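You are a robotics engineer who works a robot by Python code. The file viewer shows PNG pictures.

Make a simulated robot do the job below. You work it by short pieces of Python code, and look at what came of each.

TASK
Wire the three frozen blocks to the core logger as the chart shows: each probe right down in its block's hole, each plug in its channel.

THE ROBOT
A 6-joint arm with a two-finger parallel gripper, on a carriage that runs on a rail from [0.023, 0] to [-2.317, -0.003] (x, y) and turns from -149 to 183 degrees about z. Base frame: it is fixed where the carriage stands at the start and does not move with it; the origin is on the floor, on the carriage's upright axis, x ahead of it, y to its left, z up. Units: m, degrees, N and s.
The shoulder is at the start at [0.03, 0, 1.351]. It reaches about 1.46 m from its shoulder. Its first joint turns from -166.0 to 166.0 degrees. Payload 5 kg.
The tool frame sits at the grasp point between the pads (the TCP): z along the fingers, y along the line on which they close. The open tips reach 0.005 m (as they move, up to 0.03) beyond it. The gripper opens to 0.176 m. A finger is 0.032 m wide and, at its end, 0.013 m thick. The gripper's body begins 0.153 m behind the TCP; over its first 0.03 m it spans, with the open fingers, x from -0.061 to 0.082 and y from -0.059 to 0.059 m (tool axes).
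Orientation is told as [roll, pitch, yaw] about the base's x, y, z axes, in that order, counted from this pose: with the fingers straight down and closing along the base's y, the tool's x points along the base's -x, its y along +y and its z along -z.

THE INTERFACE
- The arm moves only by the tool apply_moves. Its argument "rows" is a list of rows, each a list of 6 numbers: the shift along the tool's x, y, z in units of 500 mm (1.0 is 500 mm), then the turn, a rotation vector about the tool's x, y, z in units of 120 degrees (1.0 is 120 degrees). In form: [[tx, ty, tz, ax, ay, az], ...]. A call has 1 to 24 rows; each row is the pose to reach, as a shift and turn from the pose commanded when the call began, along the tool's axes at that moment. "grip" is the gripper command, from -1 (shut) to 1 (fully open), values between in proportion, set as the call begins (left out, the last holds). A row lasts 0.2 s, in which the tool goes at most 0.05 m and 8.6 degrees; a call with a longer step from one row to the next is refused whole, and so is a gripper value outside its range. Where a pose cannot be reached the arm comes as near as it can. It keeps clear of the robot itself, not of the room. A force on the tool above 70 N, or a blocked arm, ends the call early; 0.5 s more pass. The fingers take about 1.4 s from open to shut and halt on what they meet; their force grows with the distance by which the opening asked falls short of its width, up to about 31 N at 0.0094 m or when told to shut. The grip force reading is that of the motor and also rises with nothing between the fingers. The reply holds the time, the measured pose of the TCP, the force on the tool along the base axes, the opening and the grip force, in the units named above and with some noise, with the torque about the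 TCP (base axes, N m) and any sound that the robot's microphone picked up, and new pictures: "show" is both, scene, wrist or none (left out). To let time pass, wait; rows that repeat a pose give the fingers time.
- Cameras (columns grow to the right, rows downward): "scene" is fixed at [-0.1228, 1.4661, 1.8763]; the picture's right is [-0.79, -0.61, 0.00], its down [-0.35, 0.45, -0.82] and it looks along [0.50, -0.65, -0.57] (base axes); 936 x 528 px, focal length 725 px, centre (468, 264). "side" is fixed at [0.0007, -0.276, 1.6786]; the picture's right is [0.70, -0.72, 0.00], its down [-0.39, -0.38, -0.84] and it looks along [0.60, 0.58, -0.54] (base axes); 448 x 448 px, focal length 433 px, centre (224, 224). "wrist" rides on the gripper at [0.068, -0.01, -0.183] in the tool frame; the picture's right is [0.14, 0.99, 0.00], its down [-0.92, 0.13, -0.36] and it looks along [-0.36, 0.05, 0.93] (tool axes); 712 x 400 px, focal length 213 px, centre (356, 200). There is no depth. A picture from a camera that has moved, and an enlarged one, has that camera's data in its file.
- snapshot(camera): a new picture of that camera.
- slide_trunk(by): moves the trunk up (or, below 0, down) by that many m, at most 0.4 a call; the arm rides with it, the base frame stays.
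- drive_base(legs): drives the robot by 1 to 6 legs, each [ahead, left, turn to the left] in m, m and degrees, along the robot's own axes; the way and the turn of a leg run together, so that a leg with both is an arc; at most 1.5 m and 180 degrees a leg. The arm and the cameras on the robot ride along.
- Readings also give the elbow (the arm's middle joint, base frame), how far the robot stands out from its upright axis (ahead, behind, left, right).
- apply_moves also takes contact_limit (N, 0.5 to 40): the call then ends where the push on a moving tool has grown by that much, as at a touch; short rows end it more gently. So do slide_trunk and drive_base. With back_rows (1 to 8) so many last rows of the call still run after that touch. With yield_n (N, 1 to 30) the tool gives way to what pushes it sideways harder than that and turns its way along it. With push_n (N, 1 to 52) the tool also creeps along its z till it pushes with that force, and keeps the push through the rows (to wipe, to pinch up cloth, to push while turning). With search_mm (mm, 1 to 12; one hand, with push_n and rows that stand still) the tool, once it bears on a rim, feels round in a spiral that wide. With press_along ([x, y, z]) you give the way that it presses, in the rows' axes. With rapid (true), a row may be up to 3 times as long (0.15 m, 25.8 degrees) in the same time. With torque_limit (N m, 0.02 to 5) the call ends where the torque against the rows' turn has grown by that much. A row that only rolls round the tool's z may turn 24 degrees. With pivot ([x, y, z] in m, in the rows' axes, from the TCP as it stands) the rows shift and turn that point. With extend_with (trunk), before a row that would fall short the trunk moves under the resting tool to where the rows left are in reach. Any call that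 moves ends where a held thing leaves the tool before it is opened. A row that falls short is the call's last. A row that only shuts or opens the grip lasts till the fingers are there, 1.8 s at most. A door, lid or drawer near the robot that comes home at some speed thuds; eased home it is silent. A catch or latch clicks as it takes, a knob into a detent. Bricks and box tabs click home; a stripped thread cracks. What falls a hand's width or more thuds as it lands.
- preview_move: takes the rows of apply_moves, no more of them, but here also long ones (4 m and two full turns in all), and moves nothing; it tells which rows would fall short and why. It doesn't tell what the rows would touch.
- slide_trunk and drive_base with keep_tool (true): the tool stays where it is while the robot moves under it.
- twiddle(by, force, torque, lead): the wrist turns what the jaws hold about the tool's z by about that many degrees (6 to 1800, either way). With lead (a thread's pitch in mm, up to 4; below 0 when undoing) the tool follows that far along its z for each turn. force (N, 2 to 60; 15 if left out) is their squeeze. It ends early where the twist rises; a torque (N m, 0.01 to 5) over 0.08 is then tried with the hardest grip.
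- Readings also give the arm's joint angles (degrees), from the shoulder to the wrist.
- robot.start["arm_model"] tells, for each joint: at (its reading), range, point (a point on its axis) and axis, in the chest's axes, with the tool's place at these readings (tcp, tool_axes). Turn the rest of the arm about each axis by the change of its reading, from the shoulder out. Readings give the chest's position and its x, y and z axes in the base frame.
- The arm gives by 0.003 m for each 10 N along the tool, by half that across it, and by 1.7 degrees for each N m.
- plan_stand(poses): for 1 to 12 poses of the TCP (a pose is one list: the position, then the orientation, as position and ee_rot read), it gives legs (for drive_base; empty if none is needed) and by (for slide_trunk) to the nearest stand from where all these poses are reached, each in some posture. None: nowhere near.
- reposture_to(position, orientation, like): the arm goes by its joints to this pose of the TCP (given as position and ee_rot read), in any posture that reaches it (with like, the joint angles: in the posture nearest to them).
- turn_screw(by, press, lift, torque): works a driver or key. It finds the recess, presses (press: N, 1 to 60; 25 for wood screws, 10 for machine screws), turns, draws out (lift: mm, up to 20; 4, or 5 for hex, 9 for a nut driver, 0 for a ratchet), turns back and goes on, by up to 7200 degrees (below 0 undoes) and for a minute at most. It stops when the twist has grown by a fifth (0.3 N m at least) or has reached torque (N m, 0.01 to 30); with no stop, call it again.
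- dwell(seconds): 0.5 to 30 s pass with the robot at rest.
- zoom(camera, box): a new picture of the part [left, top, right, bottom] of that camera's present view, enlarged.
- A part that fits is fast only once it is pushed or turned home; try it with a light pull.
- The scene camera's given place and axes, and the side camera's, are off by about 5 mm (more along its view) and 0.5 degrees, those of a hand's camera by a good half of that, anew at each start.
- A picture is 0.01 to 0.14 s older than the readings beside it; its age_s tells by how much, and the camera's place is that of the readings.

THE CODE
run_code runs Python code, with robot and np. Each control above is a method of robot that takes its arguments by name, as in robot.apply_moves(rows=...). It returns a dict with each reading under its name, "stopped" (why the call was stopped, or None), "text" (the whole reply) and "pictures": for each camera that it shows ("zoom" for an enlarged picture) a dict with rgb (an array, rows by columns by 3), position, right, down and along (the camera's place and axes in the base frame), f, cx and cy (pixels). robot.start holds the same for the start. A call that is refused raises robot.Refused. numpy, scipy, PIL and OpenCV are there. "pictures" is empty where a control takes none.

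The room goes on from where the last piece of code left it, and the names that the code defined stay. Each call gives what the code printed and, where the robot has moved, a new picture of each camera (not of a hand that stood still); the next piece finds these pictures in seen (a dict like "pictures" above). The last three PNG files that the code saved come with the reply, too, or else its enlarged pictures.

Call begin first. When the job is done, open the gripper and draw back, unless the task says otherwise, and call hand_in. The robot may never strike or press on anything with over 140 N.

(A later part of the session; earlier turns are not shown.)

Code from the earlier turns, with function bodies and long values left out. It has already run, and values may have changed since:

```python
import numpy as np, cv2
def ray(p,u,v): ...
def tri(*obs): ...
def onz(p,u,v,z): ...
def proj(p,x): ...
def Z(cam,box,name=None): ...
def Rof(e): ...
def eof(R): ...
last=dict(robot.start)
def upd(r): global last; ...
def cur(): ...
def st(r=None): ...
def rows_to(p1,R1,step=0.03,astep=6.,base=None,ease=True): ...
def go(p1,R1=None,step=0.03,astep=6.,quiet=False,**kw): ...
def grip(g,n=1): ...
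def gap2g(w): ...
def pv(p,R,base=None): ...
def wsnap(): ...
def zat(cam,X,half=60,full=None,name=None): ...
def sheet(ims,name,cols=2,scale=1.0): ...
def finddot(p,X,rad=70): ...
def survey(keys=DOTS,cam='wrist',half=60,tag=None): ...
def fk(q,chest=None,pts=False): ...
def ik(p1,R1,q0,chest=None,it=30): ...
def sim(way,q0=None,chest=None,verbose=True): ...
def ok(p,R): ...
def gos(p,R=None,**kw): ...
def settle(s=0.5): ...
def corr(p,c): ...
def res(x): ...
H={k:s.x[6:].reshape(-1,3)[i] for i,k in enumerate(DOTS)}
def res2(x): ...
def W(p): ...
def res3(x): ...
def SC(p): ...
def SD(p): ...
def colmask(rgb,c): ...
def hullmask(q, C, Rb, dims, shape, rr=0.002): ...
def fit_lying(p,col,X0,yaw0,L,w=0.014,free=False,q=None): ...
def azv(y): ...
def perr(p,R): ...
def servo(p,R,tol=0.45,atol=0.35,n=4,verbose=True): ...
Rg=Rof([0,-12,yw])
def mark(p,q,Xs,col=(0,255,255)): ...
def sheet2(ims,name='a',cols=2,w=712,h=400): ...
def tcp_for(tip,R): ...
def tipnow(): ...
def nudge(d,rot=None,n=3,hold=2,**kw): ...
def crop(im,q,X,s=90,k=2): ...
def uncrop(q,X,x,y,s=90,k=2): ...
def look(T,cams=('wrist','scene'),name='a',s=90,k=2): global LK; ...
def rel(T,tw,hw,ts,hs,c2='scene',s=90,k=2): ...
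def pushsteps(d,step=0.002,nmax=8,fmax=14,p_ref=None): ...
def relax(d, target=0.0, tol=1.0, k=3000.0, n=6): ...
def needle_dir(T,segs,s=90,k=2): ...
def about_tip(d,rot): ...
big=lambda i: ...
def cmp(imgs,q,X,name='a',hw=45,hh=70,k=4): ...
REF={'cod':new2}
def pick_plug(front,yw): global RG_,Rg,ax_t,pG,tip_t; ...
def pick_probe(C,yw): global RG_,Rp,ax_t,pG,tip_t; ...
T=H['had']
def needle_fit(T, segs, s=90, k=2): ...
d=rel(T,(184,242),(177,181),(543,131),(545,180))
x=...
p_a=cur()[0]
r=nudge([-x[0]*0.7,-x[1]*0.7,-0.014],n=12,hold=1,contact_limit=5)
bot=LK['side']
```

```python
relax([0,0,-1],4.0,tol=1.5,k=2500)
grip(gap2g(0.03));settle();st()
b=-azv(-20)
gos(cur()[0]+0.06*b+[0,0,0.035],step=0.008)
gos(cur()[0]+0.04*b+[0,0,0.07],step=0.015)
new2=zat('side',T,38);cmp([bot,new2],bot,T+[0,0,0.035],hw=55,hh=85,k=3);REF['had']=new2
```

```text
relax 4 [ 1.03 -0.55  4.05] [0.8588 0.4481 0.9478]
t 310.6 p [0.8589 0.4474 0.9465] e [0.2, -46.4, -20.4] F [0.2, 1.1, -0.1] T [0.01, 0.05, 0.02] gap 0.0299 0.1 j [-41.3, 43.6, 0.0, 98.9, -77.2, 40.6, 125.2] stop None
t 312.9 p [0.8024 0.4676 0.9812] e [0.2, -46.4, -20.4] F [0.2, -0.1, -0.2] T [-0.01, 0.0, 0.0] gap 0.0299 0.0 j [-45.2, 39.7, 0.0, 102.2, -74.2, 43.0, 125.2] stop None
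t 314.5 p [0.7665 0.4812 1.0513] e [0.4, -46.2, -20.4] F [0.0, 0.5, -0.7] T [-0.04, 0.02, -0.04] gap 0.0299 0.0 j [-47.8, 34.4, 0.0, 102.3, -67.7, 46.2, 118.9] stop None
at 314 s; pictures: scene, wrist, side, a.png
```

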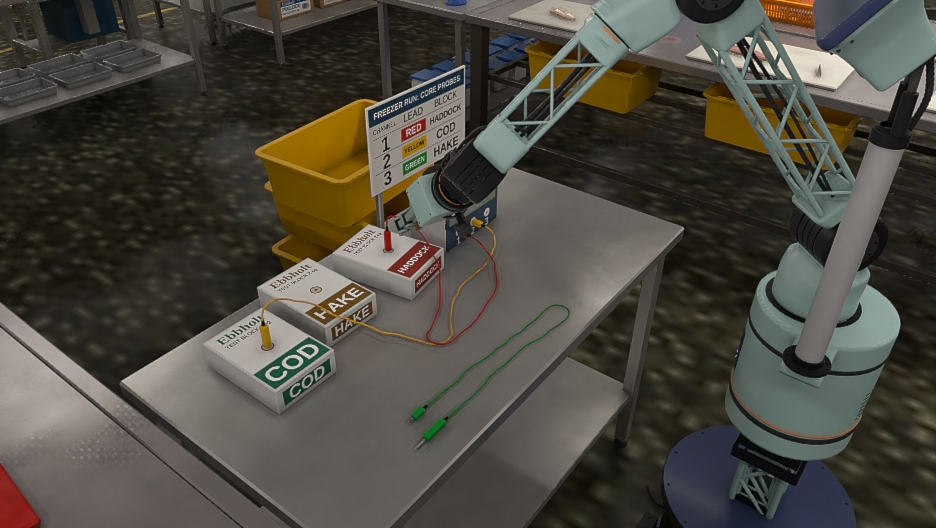

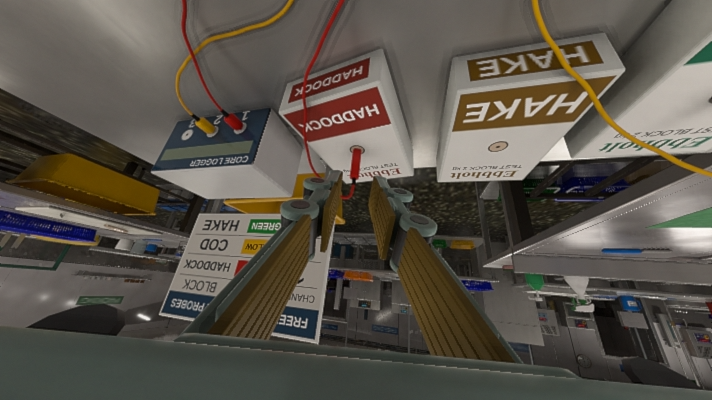

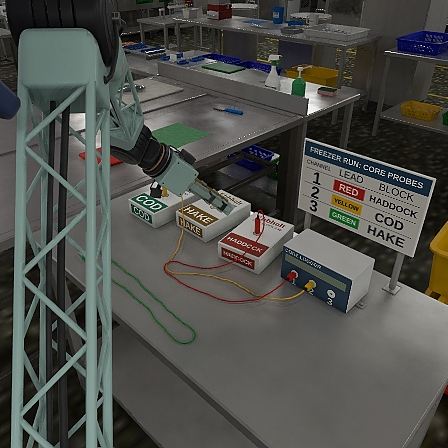

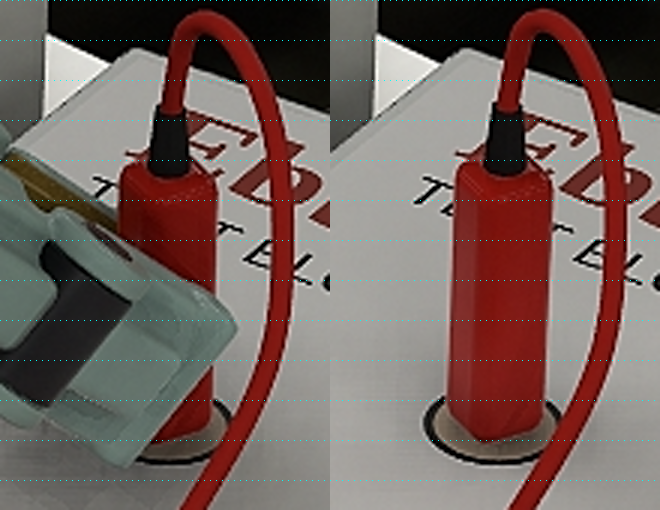

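```python
C=np.array([0.5175,0.755,0.857]);yw=91
sim([([0.65,0.62,1.10],[0,-15,20]),(C+[0,-0.01,0.09],[0,-5,yw]),(C+[0,0,0.03],[0,-12,yw])])
gos([0.65,0.62,1.10],[0,-15,20],grip=gap2g(0.04))
gos(C+[0,-0.01,0.09],[0,-5,yw]);settle()
zp=zat('wrist',C,60);c=fit_lying(zp,'g',C,yw,0.028,w=0.015,free=True)
sheet2([c[2]],cols=1)
```

```text
[0.65 0.62 1.1 ] [ -0. -15.  20.] q [-48.  31.  89.  -9.  47.  33.] minwrist 39 margin 45 err 0.0
[0.518 0.745 0.947] [ 0. -5. 91.] q [-56.  42.  86.   4.  48. -38.] minwrist 44 margin 56 err 0.0001
[0.518 0.755 0.887] [  0. -12.  91.] q [-55.  44.  92.  12.  35. -46.] minwrist 35 margin 55 err 0.0
t 316.8 p [0.6489 0.6198 1.1   ] e [-0.5, -15.2, 19.9] F [-0.2, 0.1, 1.0] T [-0.09, 0.01, -0.01] gap 0.04 0.0 j [-47.9, 30.7, 0.0, 89.3, -10.1, 47.3, 33.9] stop None
t 319.8 p [0.5153 0.745  0.9493] e [0.3, -5.3, 91.3] F [-0.4, -0.4, -0.2] T [0.06, 0.01, 0.01] gap 0.04 0.1 j [-55.6, 41.9, 0.0, 86.3, 4.6, 47.7, -38.6] stop None
fit g [0.5178 0.7544] yaw 90.92 [0.0244 0.014 ] rms 1.0
at 320 s; pictures: scene, wrist, side, a.png
```

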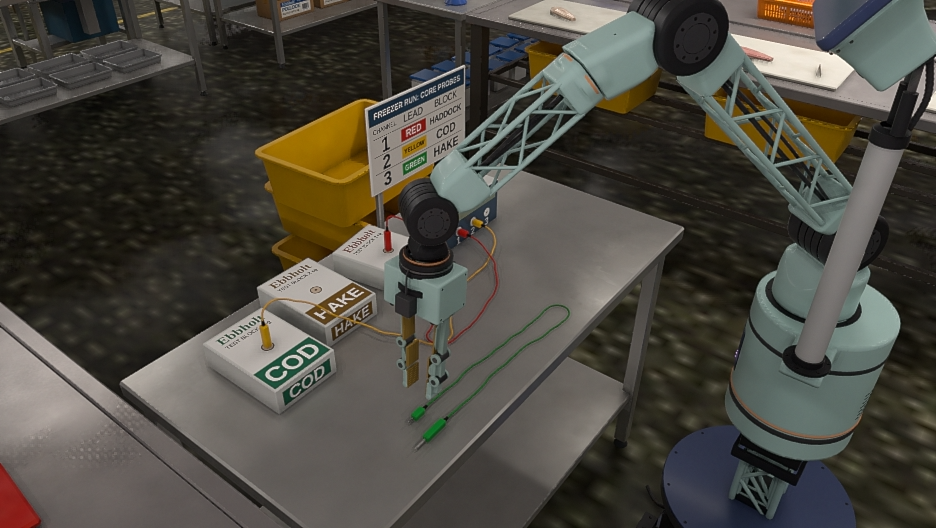

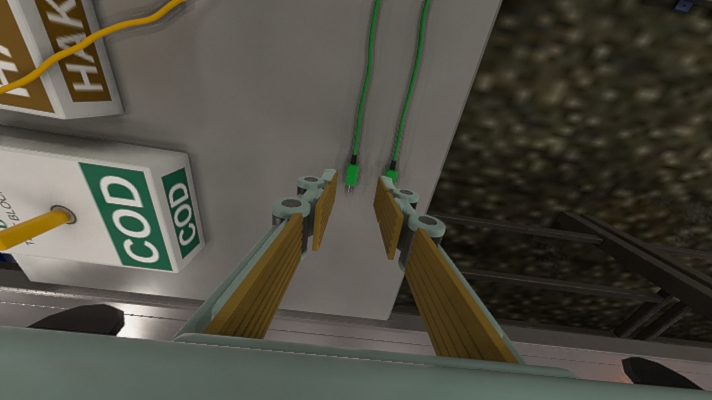

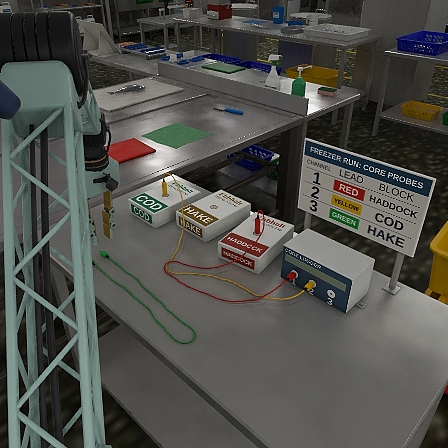

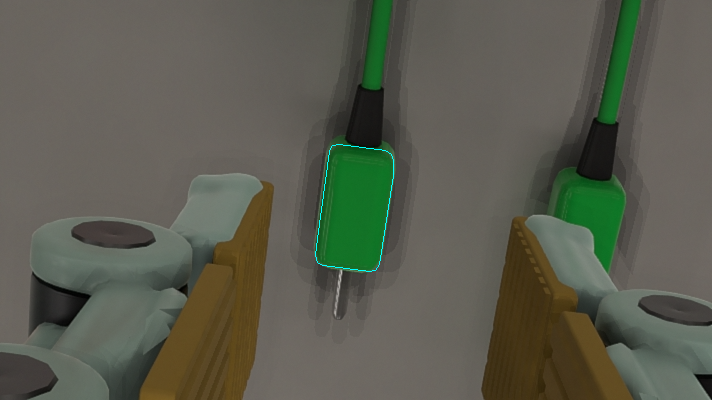

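```python
yw=c[1];front=c[0]+0.0127*azv(yw)
z1,z2=pick_plug(front,yw);sheet2([z1,z2])
```

```text
(array([-0.1497,  1.0006,  0.1   ]), array([ 0.1033, -0.194 , -0.1171]))
stopped in row 13: the force on the tool changed by as much as was asked; the commanded pose now lies on the row's line, as far along as the tool got
t 326.1 p [0.5184 0.7427 0.8828] e [0.2, -11.9, 91.0] F [0.2, -0.5, 0.3] T [0.0, 0.01, 0.0] gap 0.0282 0.0 j [-53.9, 43.7, 0.0, 93.4, 13.1, 34.2, -47.4] stop None
at 327 s; pictures: scene, wrist, side, a.png
```

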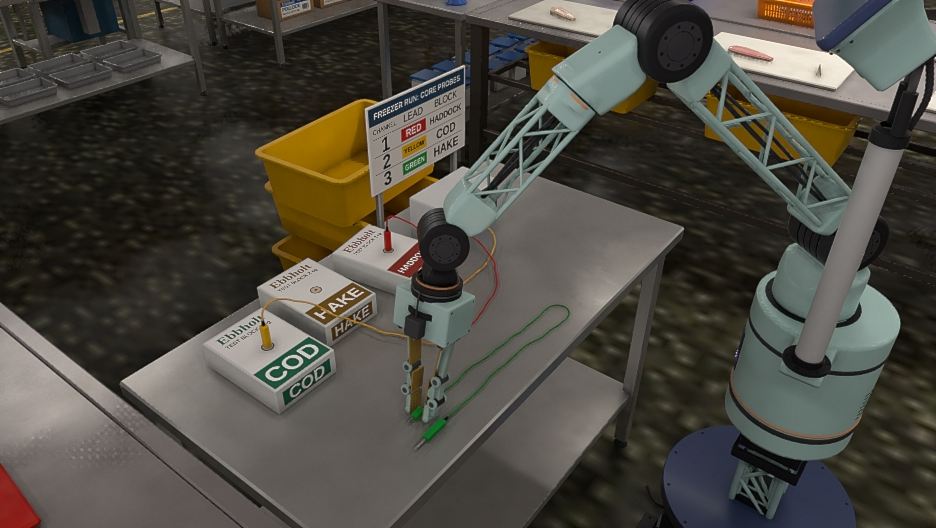

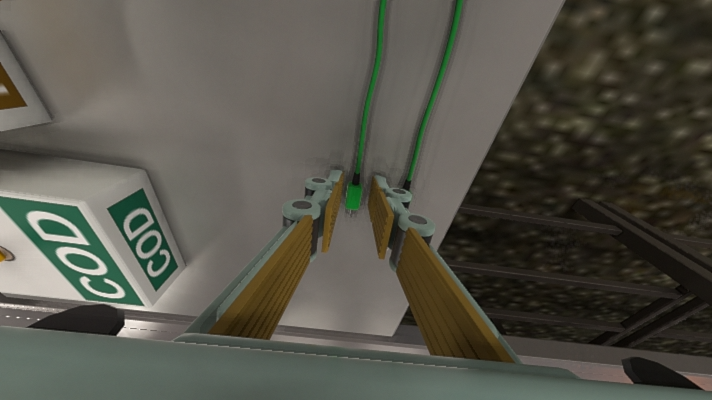

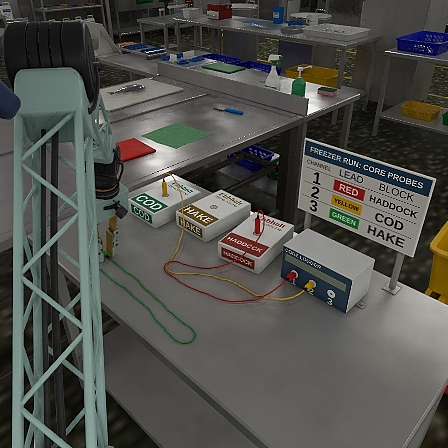

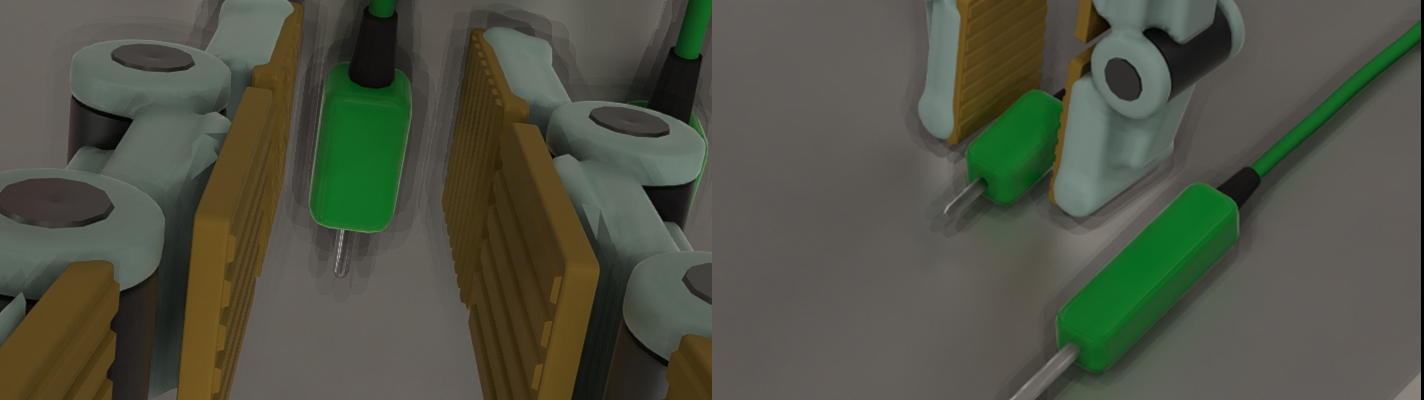

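```python
grip(-1);settle();st()
pG,RG_=cur();tip_t=RG_.T@(front+0.014*azv(yw)-pG);tip_t[1]=0;tip_t[2]+=0.002;print(tip_t)
T=H['s3'];Ri=Rof([0,-12,0.2])
gos(pG+[0,0,0.03],Rg,step=0.008)
gos([0.57,0.68,1.02],[0,-12,85],step=0.012,astep=3)
gos([0.65,0.45,1.06],[0,-12,50],step=0.015,astep=3)
gos([0.70,0.26,1.03],[0,-12,15],step=0.015,astep=3)
```

```text
t 327.9 p [0.5186 0.7431 0.8823] e [-0.2, -12.1, 91.1] F [0.8, 0.3, 3.3] T [0.01, -0.03, -0.02] gap 0.0155 30.7 j [-54.0, 43.4, 0.0, 93.8, 13.0, 33.5, -47.4] stop None
[-0.032   0.      0.0342]
t 329.2 p [0.5181 0.7424 0.9112] e [0.1, -11.8, 90.5] F [0.7, 0.2, 0.2] T [0.0, 0.04, 0.01] gap 0.0147 31.2 j [-54.0, 41.9, 0.0, 92.7, 12.1, 36.5, -45.8] stop None
t 332.0 p [0.5713 0.6818 1.0198] e [0.1, -12.3, 85.5] F [0.5, 0.5, -0.5] T [-0.04, 0.02, 0.0] gap 0.0147 30.5 j [-48.7, 34.9, 0.0, 91.8, 10.7, 44.0, -43.9] stop None
t 335.9 p [0.6485 0.4489 1.0603] e [-0.1, -11.8, 49.8] F [0.1, 0.1, -0.2] T [-0.02, -0.04, 0.0] gap 0.0147 31.2 j [-34.7, 24.3, 0.0, 105.8, 4.8, 38.6, -18.6] stop None
t 339.3 p [0.7007 0.2584 1.0323] e [-0.2, -12.1, 14.9] F [-0.6, 0.0, 0.6] T [0.0, 0.06, -0.01] gap 0.015 30.4 j [-21.9, 22.5, 0.0, 113.6, -3.2, 31.9, 9.5] stop None
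at 339 s; pictures: scene, wrist, side
```

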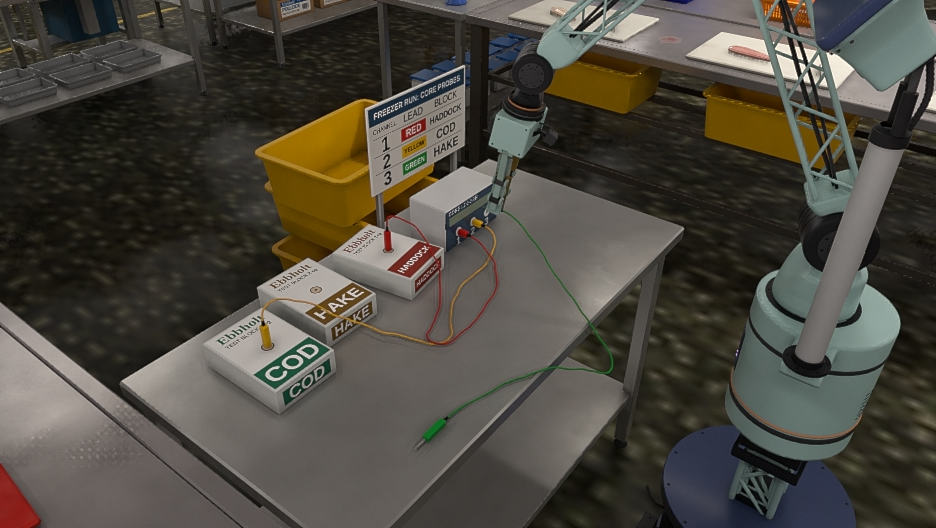

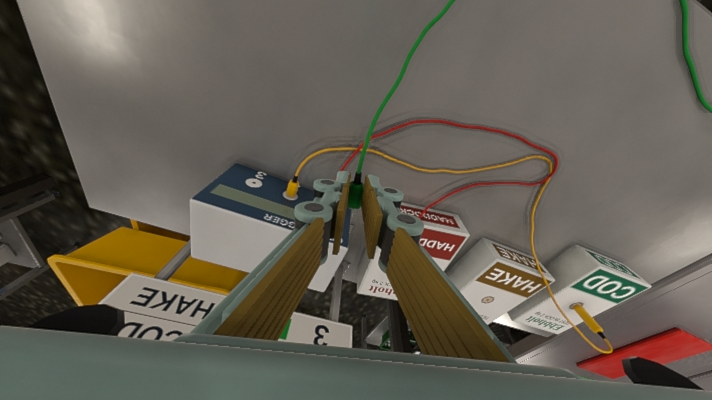

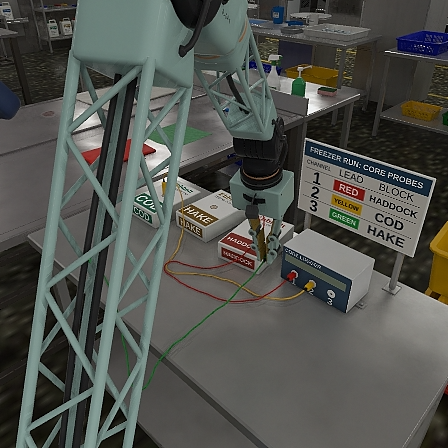

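```python
sim([([0.76,0.12,1.04],Ri),([0.76,0.04,1.02],Ri)])
gos([0.76,0.12,1.04],Ri,step=0.01,astep=3)
z2=Z('scene',[380,180,700,470]);sheet2([z2],cols=1)
```

```text
[0.76 0.12 1.04] [  0. -12.   0.] q [-10.  24. 110.  -4.  34.  13.] minwrist 32 margin 34 err 0.0
[0.76 0.04 1.02] [  0. -12.   0.] q [ -3.  24. 112.  -1.  31.   4.] minwrist 31 margin 35 err 0.0
t 342.9 p [0.7587 0.1221 1.037 ] e [0.2, -12.0, 0.1] F [0.0, -0.2, -0.2] T [0.01, -0.06, -0.03] gap 0.015 30.8 j [-10.2, 23.7, 0.0, 110.7, -3.5, 33.9, 12.8] stop None
at 343 s; pictures: scene, wrist, side, a.png
```

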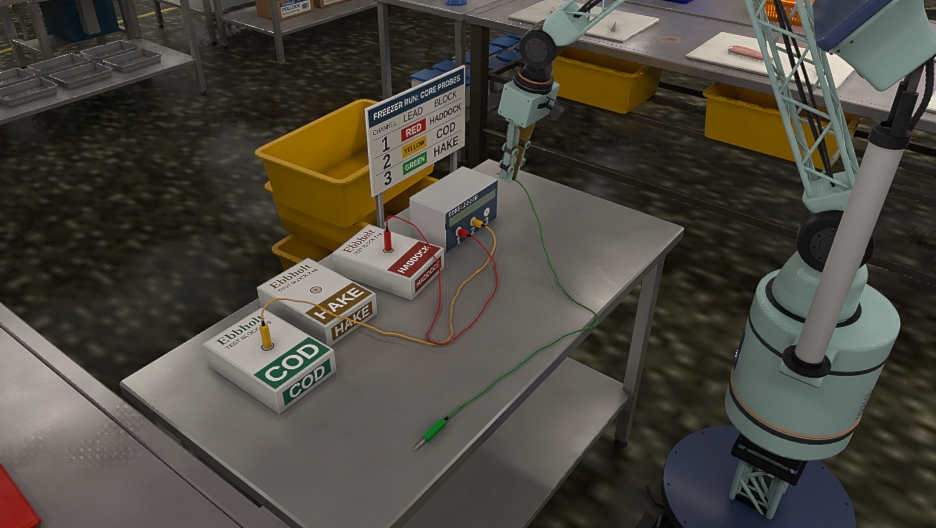

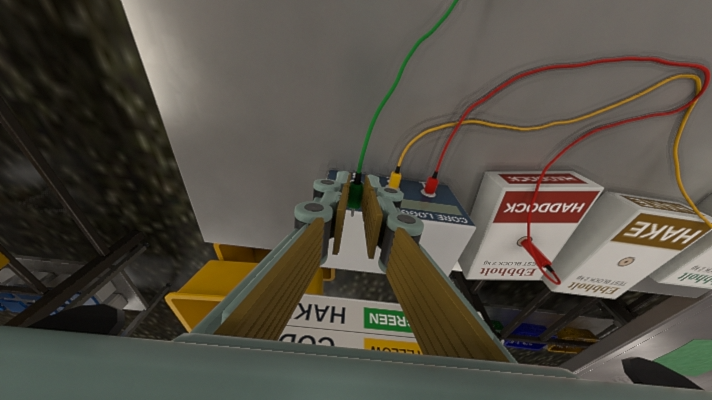

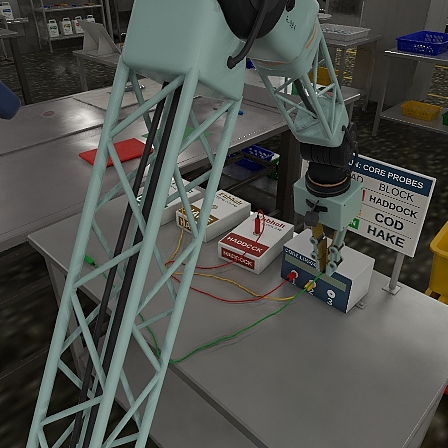

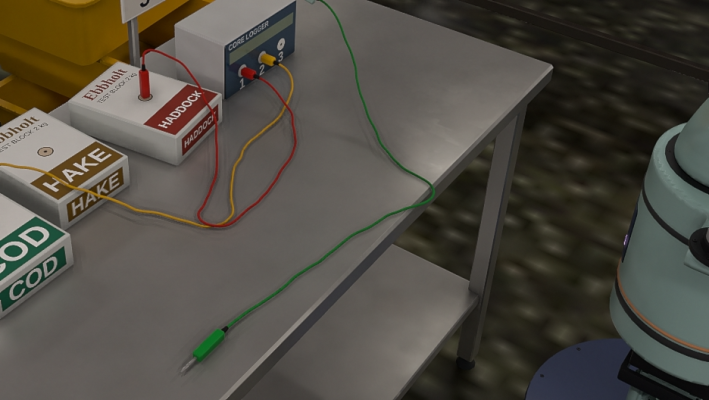

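```python
gos([0.77,0.0,1.03],Ri,step=0.01,astep=3)
z1=Z('scene',[380,150,700,470])
gos([0.755,0.03,0.95],Ri,step=0.01,astep=3)
gos(tcp_for(T+[-0.025,0,0.015],Ri),Ri,step=0.01)
z2=Z('scene',[380,150,700,470]);sheet2([z1,z2])
```

```text
t 345.9 p [ 0.7695 -0.0025  1.0317] e [0.3, -12.0, 0.0] F [0.0, 0.8, -0.2] T [0.03, -0.02, 0.01] gap 0.015 30.3 j [0.3, 24.1, 0.0, 110.9, 0.6, 33.0, -0.9] stop None
t 348.2 p [0.7559 0.0307 0.9496] e [0.0, -12.1, 0.5] F [-0.9, 0.6, 0.0] T [-0.01, -0.05, -0.01] gap 0.015 30.2 j [-2.6, 28.3, 0.0, 116.4, -1.2, 23.2, 3.2] stop None
t 350.6 p [0.7584 0.1252 0.9297] e [-0.1, -11.8, 0.5] F [0.2, -0.9, 1.0] T [0.06, 0.01, 0.0] gap 0.0148 30.8 j [-10.7, 30.6, 0.0, 115.0, -5.5, 22.9, 15.1] stop None
at 351 s; pictures: scene, wrist, side, a.png
```

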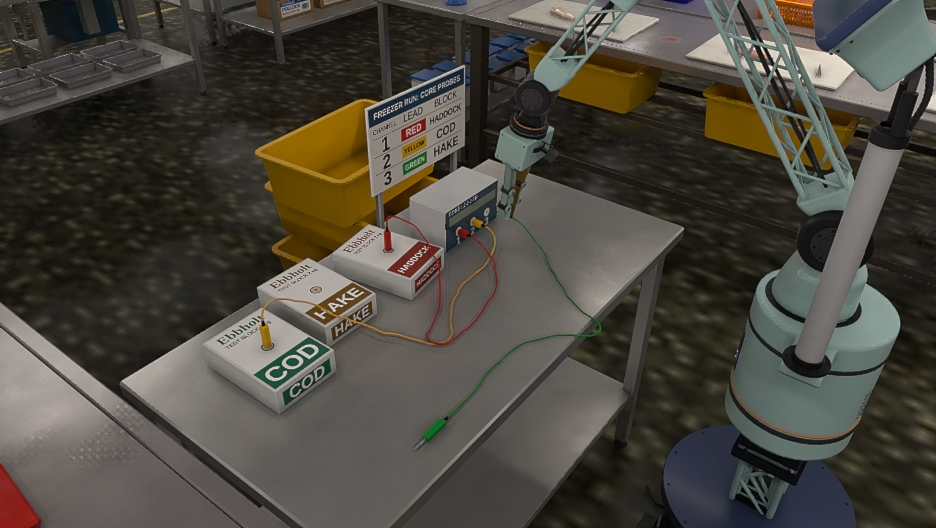

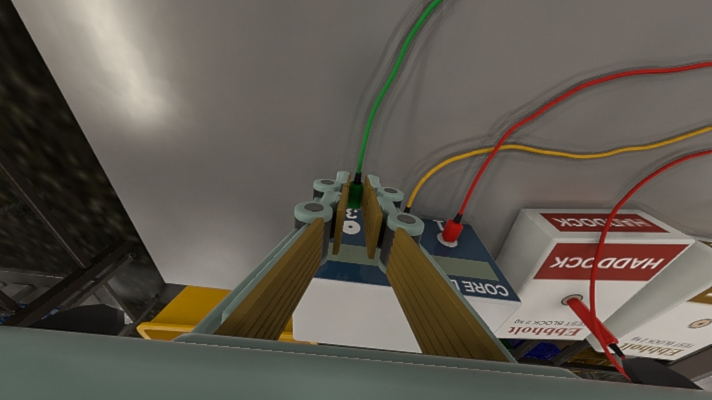

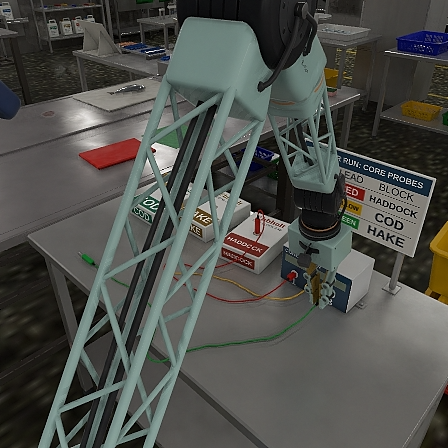

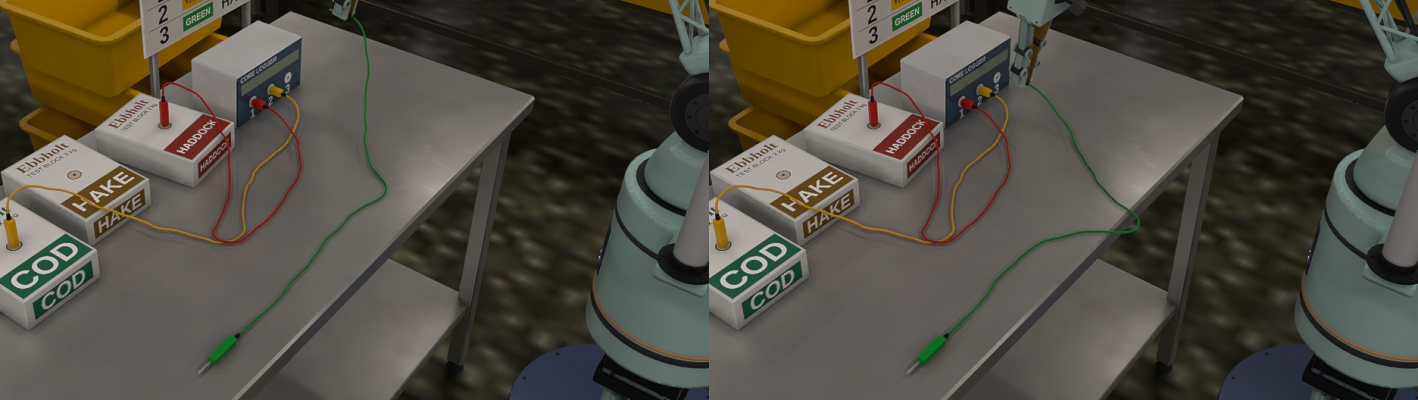

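```python
gos(tcp_for(T+[-0.006,0,0],Ri),Ri,step=0.004);settle();print((tipnow()-T)*1000)
look(T,('wrist','scene','side'))
```

```text
t 352.2 p [0.7759 0.1257 0.9151] e [-0.5, -11.8, -0.1] F [0.3, 1.1, -0.1] T [0.01, 0.05, 0.0] gap 0.0148 30.6 j [-10.7, 32.7, 0.0, 113.2, -6.6, 22.7, 16.6] stop None
[-7.5581 -0.1976  0.1319]
at 353 s; pictures: scene, wrist, side, a.png
```

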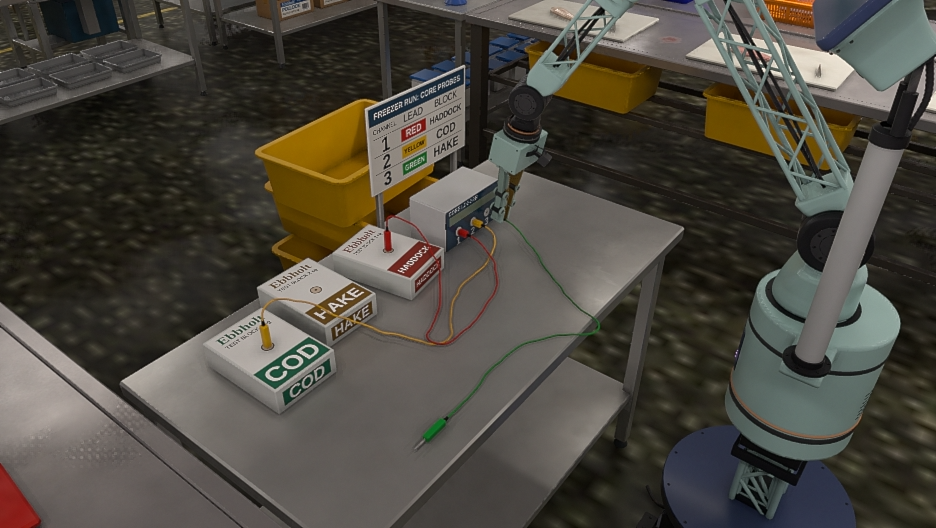

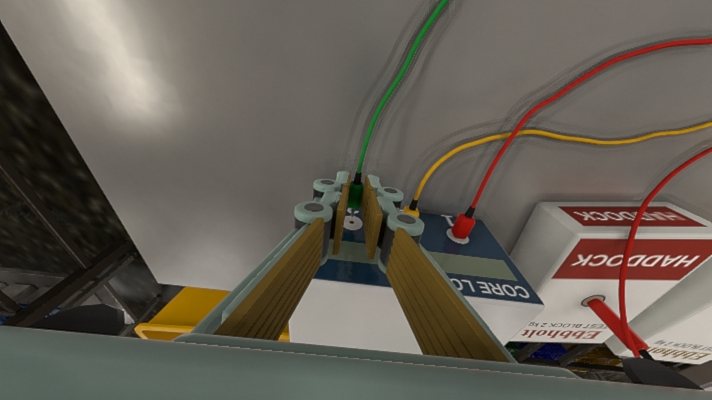

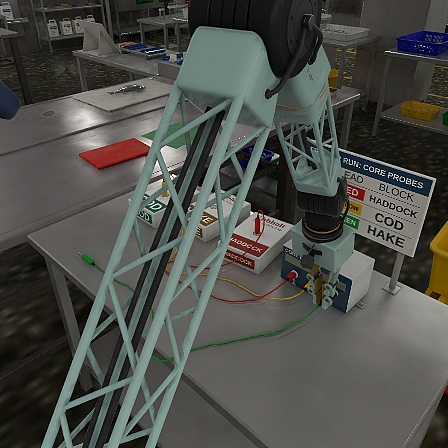

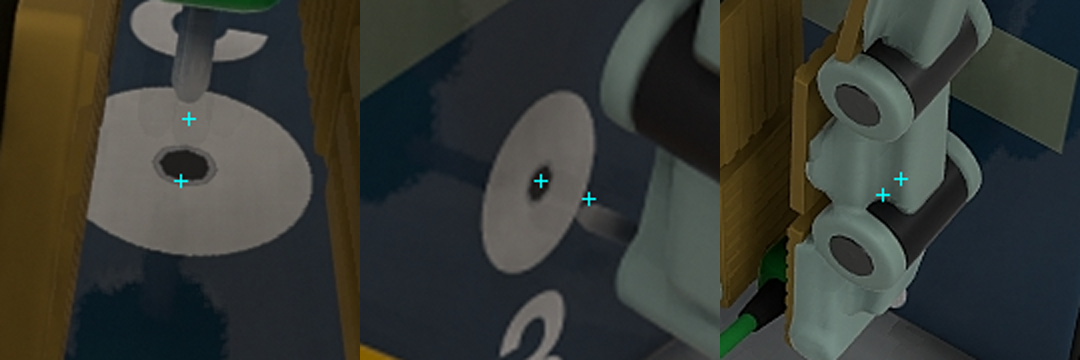

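```python
d=rel(T,(189,102),(184,166),(578,215),(540,183))
print('tip fwd of TCP, mm',(T+d-cur()[0])*1000)
nudge([-d[0]-0.0025,-d[1],-d[2]]);settle()
look(T)
```

```text
tip-hole [-5.7112 -0.3495 -2.655 ] [0.0005, 0.0005] [0.0006, 0.0006]
tip fwd of TCP, mm [ 40.1842  -0.5174 -29.6732]
at 354 s; pictures: scene, wrist, side, a.png
```

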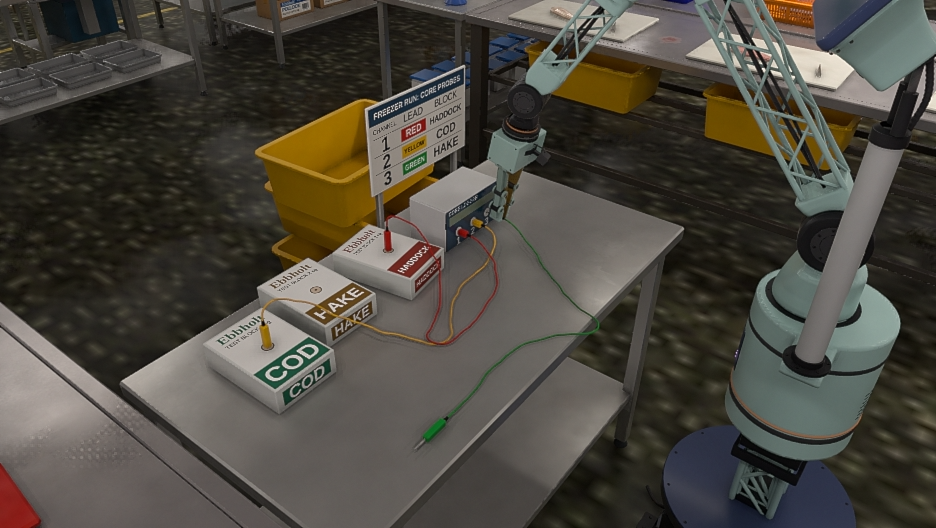

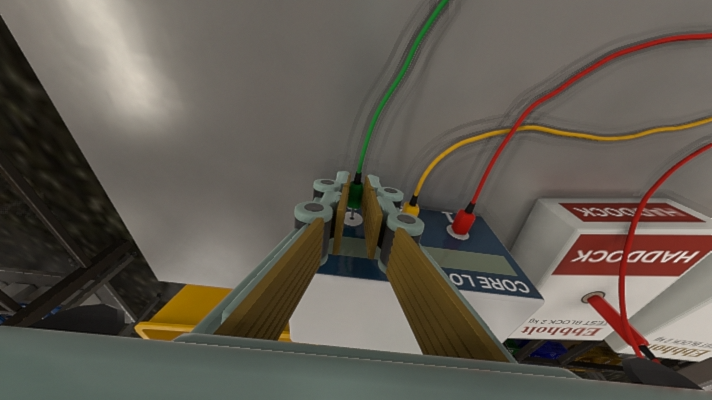

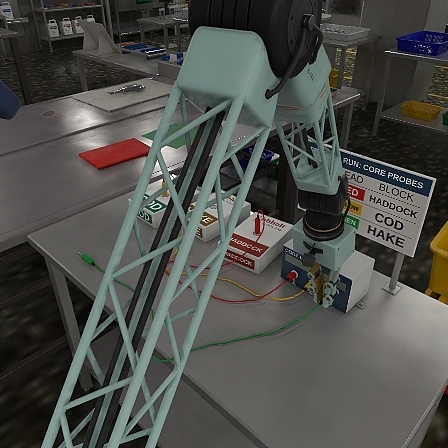

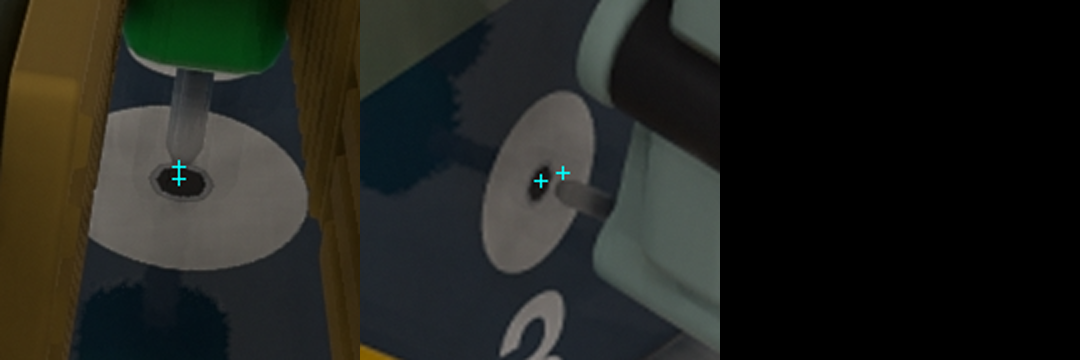

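```python
d=rel(T,(184,164),(181,182),(557,189),(540,183))
p_a=cur()[0]
r=nudge([0.007,-d[1]*0.7,-d[2]*0.7],n=7,hold=1,contact_limit=6);settle();print(r['stopped'],(cur()[0]-p_a)*1000,last['mean force'])
if not r['stopped']: pushsteps([1,0,0],nmax=11,fmax=16,p_ref=p_a)
look(T)
```

```text
tip-hole [-2.5178 -0.0144  0.1785] [0.0004, 0.0004] [0.0002, 0.0002]
None [ 6.7  0.7 -0.2] [-3.24, 0.72, -0.19]
0 8.7 [-2.91  0.13 -0.31] [-0.04, 0.12, -0.08] 0.0148 [] None
1 10.3 [-3.42  1.6   0.08] [0.04, 0.11, 0.04] 0.0148 [] None
2 9.7 [-6.71  1.65  0.67] [0.05, 0.18, 0.05] 0.0148 [] None
3 11.5 [-9.2   0.43  1.04] [0.0, 0.18, 0.01] 0.0148 [] None
4 14.7 [-8.77  0.94  0.2 ] [0.04, 0.21, 0.02] 0.0148 [] None
5 17.6 [-9.66  0.8   0.17] [0.09, 0.17, 0.03] 0.0148 ['heard: snap'] None
6 17.7 [-15.03   0.2    1.96] [0.02, 0.26, -0.02] 0.0148 [] None
7 17.8 [-19.35   1.12   1.66] [0.03, 0.29, 0.04] 0.0148 [] None
at 365 s; pictures: scene, wrist, side, a.png
```

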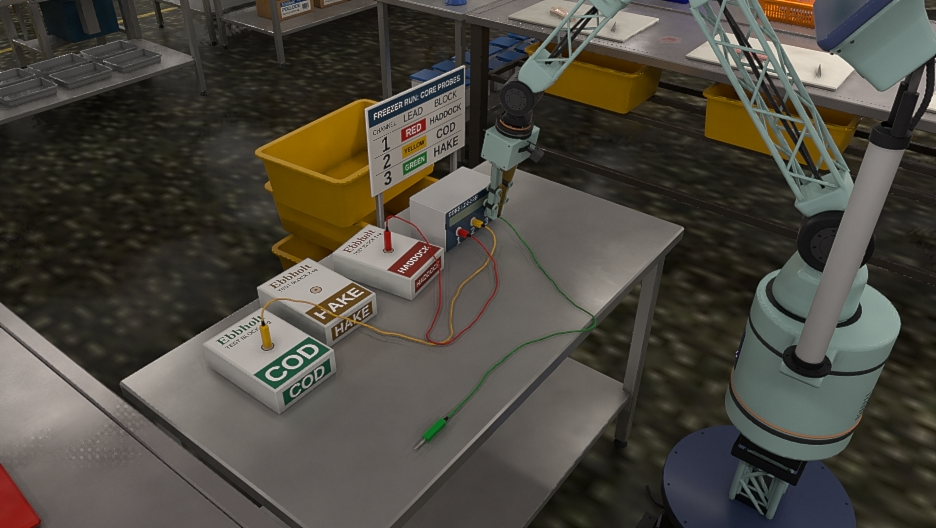

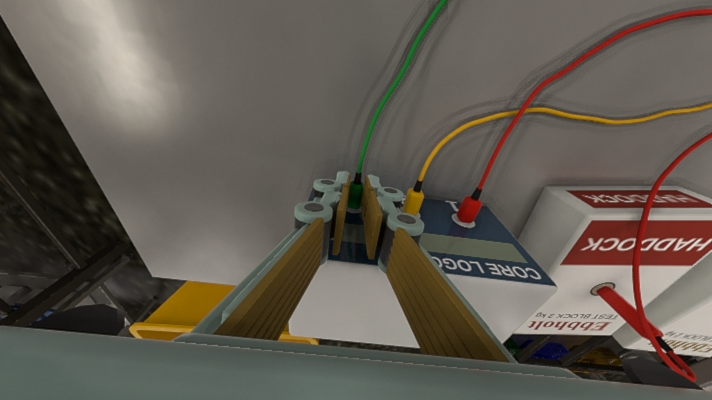

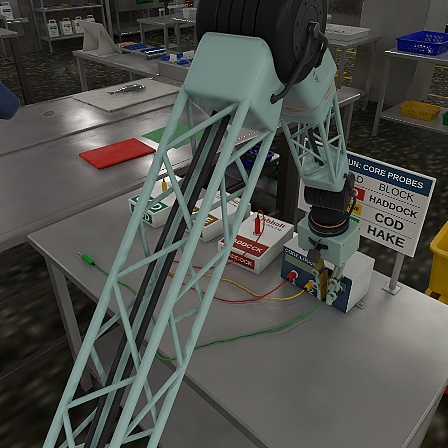

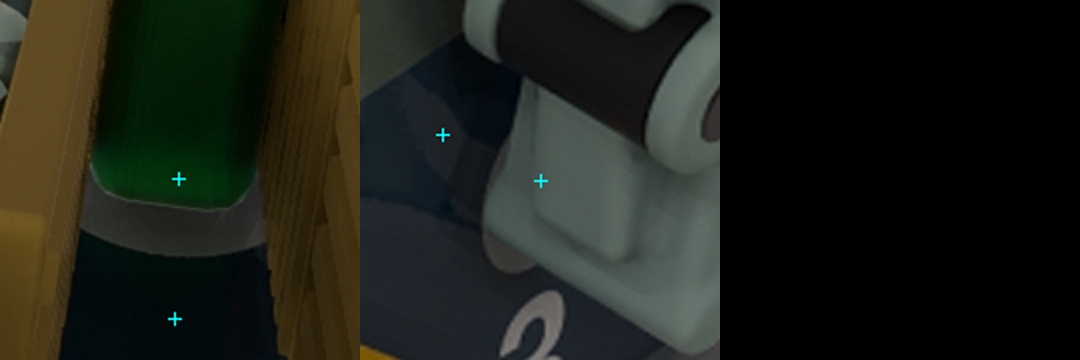

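```python
relax([1,0,0],2.5,tol=1.5,k=2500)
grip(gap2g(0.028));settle();st()
gos(cur()[0]+[-0.008,0,0.05],step=0.008)
gos(cur()[0]+[0.0,0,0.08],step=0.015)
sim([([0.80,0.20,1.05],[0,0,90])])
gos([0.80,0.20,1.05],[0,0,90],grip=gap2g(0.08));settle()
def plugcheck():
    full=wsnap();ims=[]
    for k in['s1','s2','s3']:
        X=H[k]+[-0.012,0,0];z=zat('wrist',X,60,full);q=W(z);ims.append(crop(z['rgb'],q,X,s=100,k=2))
    sheet(ims,'a',cols=3)
plugcheck()
```

```text
relax 3 [-1.93  2.49  0.04] [0.7975 0.1269 0.9175]
t 370.5 p [0.7975 0.1269 0.9175] e [0.0, -11.9, 0.0] F [-0.7, -0.8, -0.4] T [0.02, -0.02, 0.0] gap 0.0278 0.2 j [-10.2, 33.6, 0.0, 110.6, -5.2, 24.1, 14.8] stop None
t 372.4 p [0.7882 0.1275 0.9684] e [0.0, -12.0, 0.0] F [-0.4, 0.0, 0.4] T [0.03, 0.01, -0.01] gap 0.0278 0.0 j [-10.4, 29.9, 0.0, 109.9, -4.5, 28.6, 14.1] stop None
t 374.0 p [0.7883 0.1268 1.0478] e [0.0, -11.9, 0.0] F [-0.4, 0.9, -0.3] T [-0.04, 0.03, 0.02] gap 0.0278 0.1 j [-10.3, 25.3, 0.0, 106.1, -3.5, 36.9, 13.0] stop None
[0.8  0.2  1.05] [ 0.  0. 90.] q [-15.  32.  92.   0.  56. -75.] minwrist 37 margin 41 err 0.0001
t 377.6 p [0.801  0.2003 1.05  ] e [0.0, 0.0, 90.3] F [-1.2, -1.1, -0.7] T [0.04, -0.03, 0.01] gap 0.0798 0.0 j [-14.5, 31.9, 0.0, 92.2, -0.1, 55.9, -75.6] stop None
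at 378 s; pictures: scene, wrist, side, a.png
```

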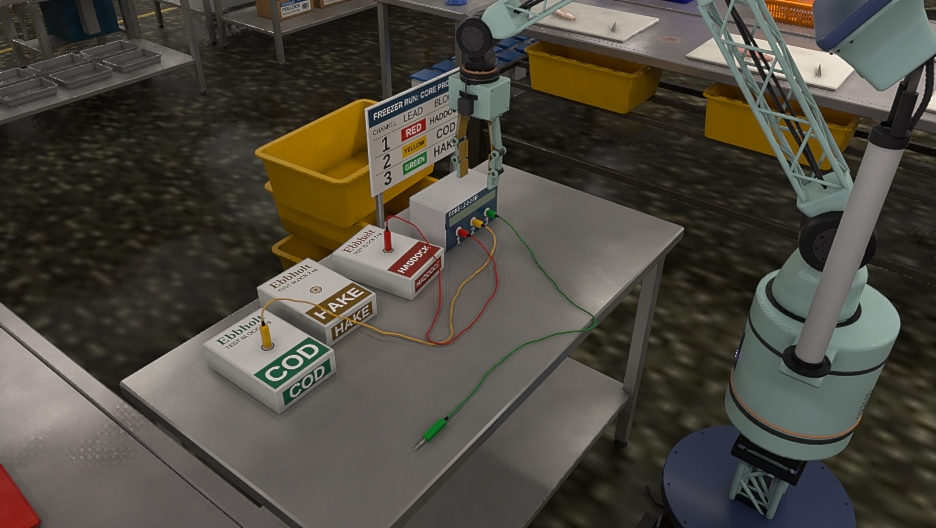

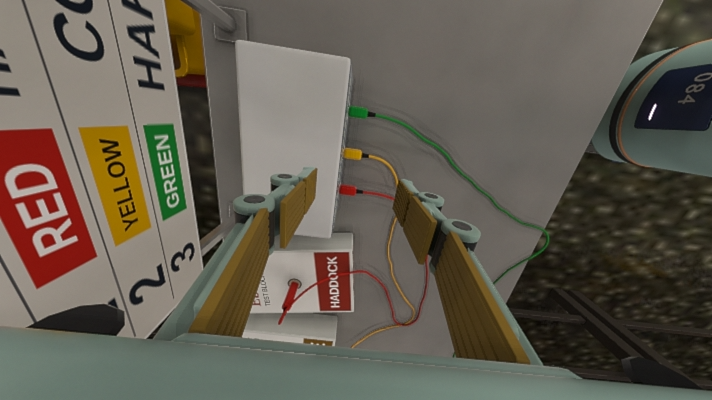

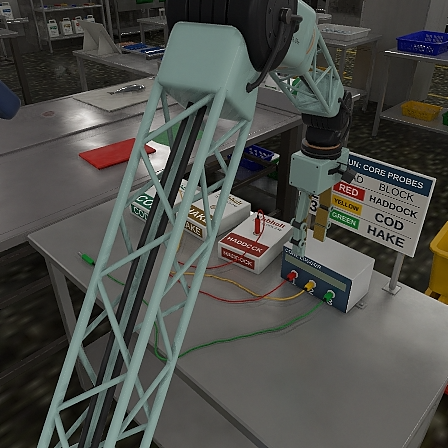

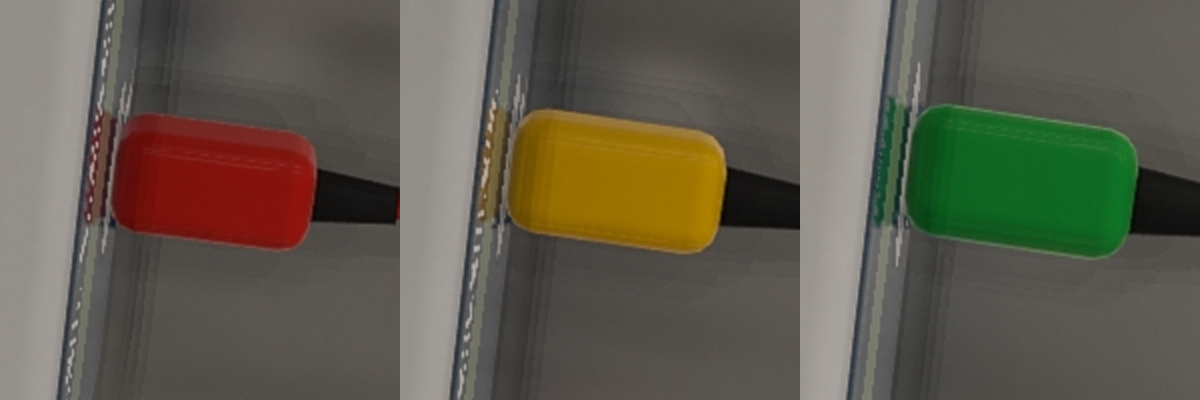

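```python
C=np.array([0.468,0.768,0.857]);yw=91
Rp=Rof([0,45,yw-180])
sim([([0.68,0.28,1.10],[0,0,20]),([0.58,0.58,1.08],[0,10,-50]),(C+[0,0,0.09],Rp),(C+[0,0,0.025],Rp),(C+[0,0,0.15],Rp),([0.58,0.74,1.08],[0,0,-55]),([0.72,0.70,1.10],[0,-46,0]),([0.875,0.651,1.04],[0,-46,0]),([0.875,0.651,0.95],[0,-46,0])])
gos([0.68,0.28,1.10],[0,0,20],grip=gap2g(0.04))
gos([0.58,0.58,1.08],[0,10,-50])
gos(C+[0,0,0.075]-0.01*azv(yw),Rp);settle()
zp=zat('wrist',C,60);c=fit_lying(zp,'g',C,yw,0.055,w=0.015,free=True)
sheet2([c[2]],cols=1)
```

```text
[0.68 0.28 1.1 ] [ 0.  0. 20.] q [-23.  23. 102.   0.  55.   3.] minwrist 55 margin 45 err 0.0
[0.58 0.58 1.08] [ -0.  10. -50.] q [-42.  31.  91.  12.  58.  86.] minwrist 56 margin 46 err 0.0002
[0.468 0.768 0.947] [  0.  45. -89.] q [-50.  37. 114. 106.  29.  41.] minwrist 28 margin 33 err 0.0
[0.468 0.768 0.882] [  0.  45. -89.] q [-50.  42. 115. 116.  31.  29.] minwrist 29 margin 32 err 0.0
[0.468 0.768 1.007] [  0.  45. -89.] q [-50.  33. 113.  95.  28.  53.] minwrist 28 margin 32 err 0.0
[0.58 0.74 1.08] [  0.   0. -55.] q [-53.  42.  69.  -0.  69. 108.] minwrist 27 margin 36 err 0.0
[0.72 0.7  1.1 ] [  0. -46.   0.] q [-57.  37.  89. -62.  43. 100.] minwrist 43 margin 46 err 0.0
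[0.875 0.651 1.04 ] [  0. -46.   0.] q [-47.  44.  83. -63.  36.  95.] minwrist 36 margin 58 err 0.0
[0.875 0.651 0.95 ] [  0. -46.   0.] q [-47.  49.  85. -73.  33. 107.] minwrist 33 margin 62 err 0.0
t 381.1 p [0.6786 0.2803 1.1009] e [-0.3, -0.1, 20.0] F [0.6, -0.8, 0.1] T [-0.03, -0.05, -0.04] gap 0.0395 0.1 j [-23.4, 22.9, 0.0, 101.9, -0.3, 55.3, 3.8] stop None
t 383.9 p [0.5803 0.5799 1.0795] e [-0.3, 9.9, -50.1] F [-0.1, -0.8, -0.2] T [0.03, 0.01, 0.03] gap 0.0395 0.0 j [-42.5, 31.0, 0.0, 90.8, 11.5, 58.6, 86.5] stop None
t 386.1 p [0.4699 0.7591 0.9353] e [0.1, 45.2, -89.0] F [0.5, -0.7, 0.8] T [0.01, 0.01, 0.0] gap 0.0395 0.0 j [-49.8, 37.7, 0.0, 115.5, 109.1, 29.5, 36.6] stop None
fit g [0.4675 0.7697] yaw 91.0 [0.0522 0.0139] rms 0.72
at 387 s; pictures: scene, wrist, side, a.png
```

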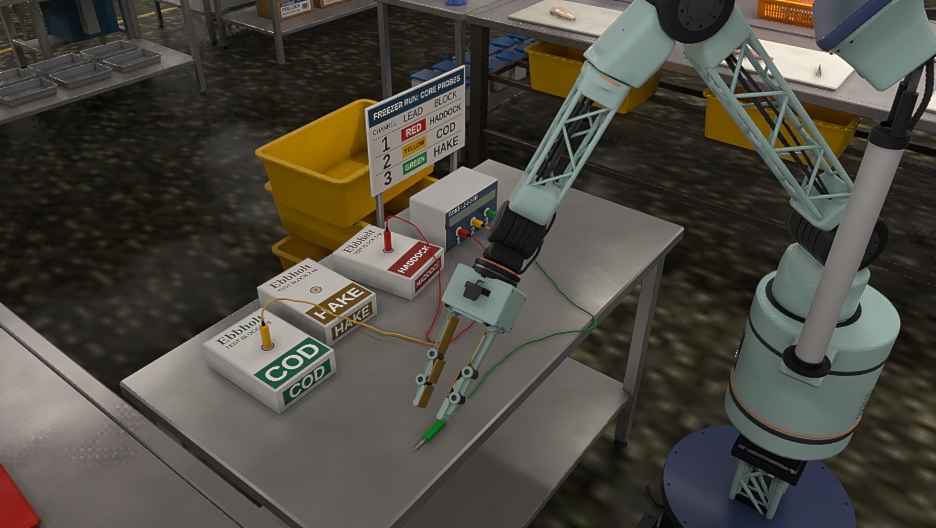

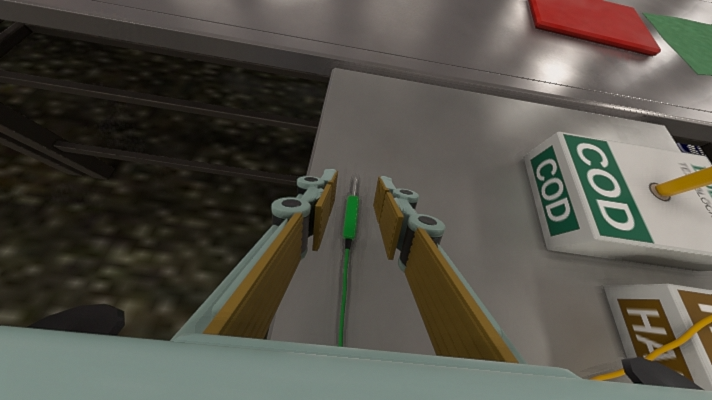

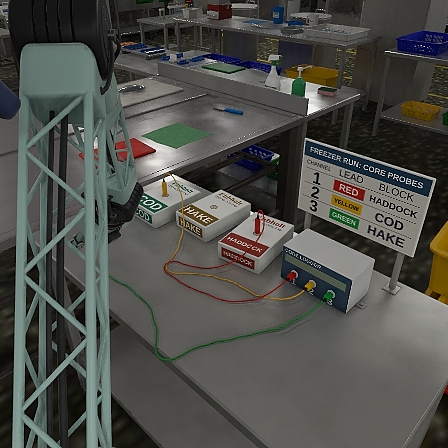

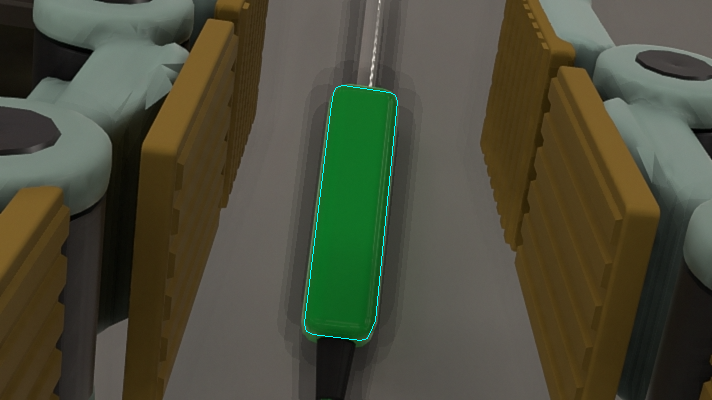

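```python
yw=c[1];C=c[0]-0.001*azv(yw)
pick_probe(C,yw)
```

```text
(array([2.4161, 0.7089, 1.3   ]), array([ 0.0033, -0.2121, -0.0083]))
stopped in row 12: the force on the tool changed by as much as was asked; the commanded pose now lies on the row's line, as far along as the tool got
t 392.1 p [0.4676 0.7542 0.8818] e [-0.3, 45.0, -89.2] F [0.1, -0.6, 0.7] T [0.01, -0.02, 0.02] gap 0.0253 0.1 j [-49.5, 41.7, 0.0, 116.5, 115.8, 31.6, 28.4] stop None
t 393.8 p [0.4676 0.7542 0.8819] e [-0.2, 45.1, -89.3] F [0.4, -0.9, 0.5] T [0.01, 0.0, -0.02] gap 0.0152 31.2 j [-49.5, 41.7, 0.0, 116.5, 115.8, 31.6, 28.4] stop None
[-0.27, -0.07, -0.14]
[ 0.0332 -0.001   0.0679] [0.7059 0.     0.7083]
at 394 s; pictures: scene, wrist, side, a.png
```

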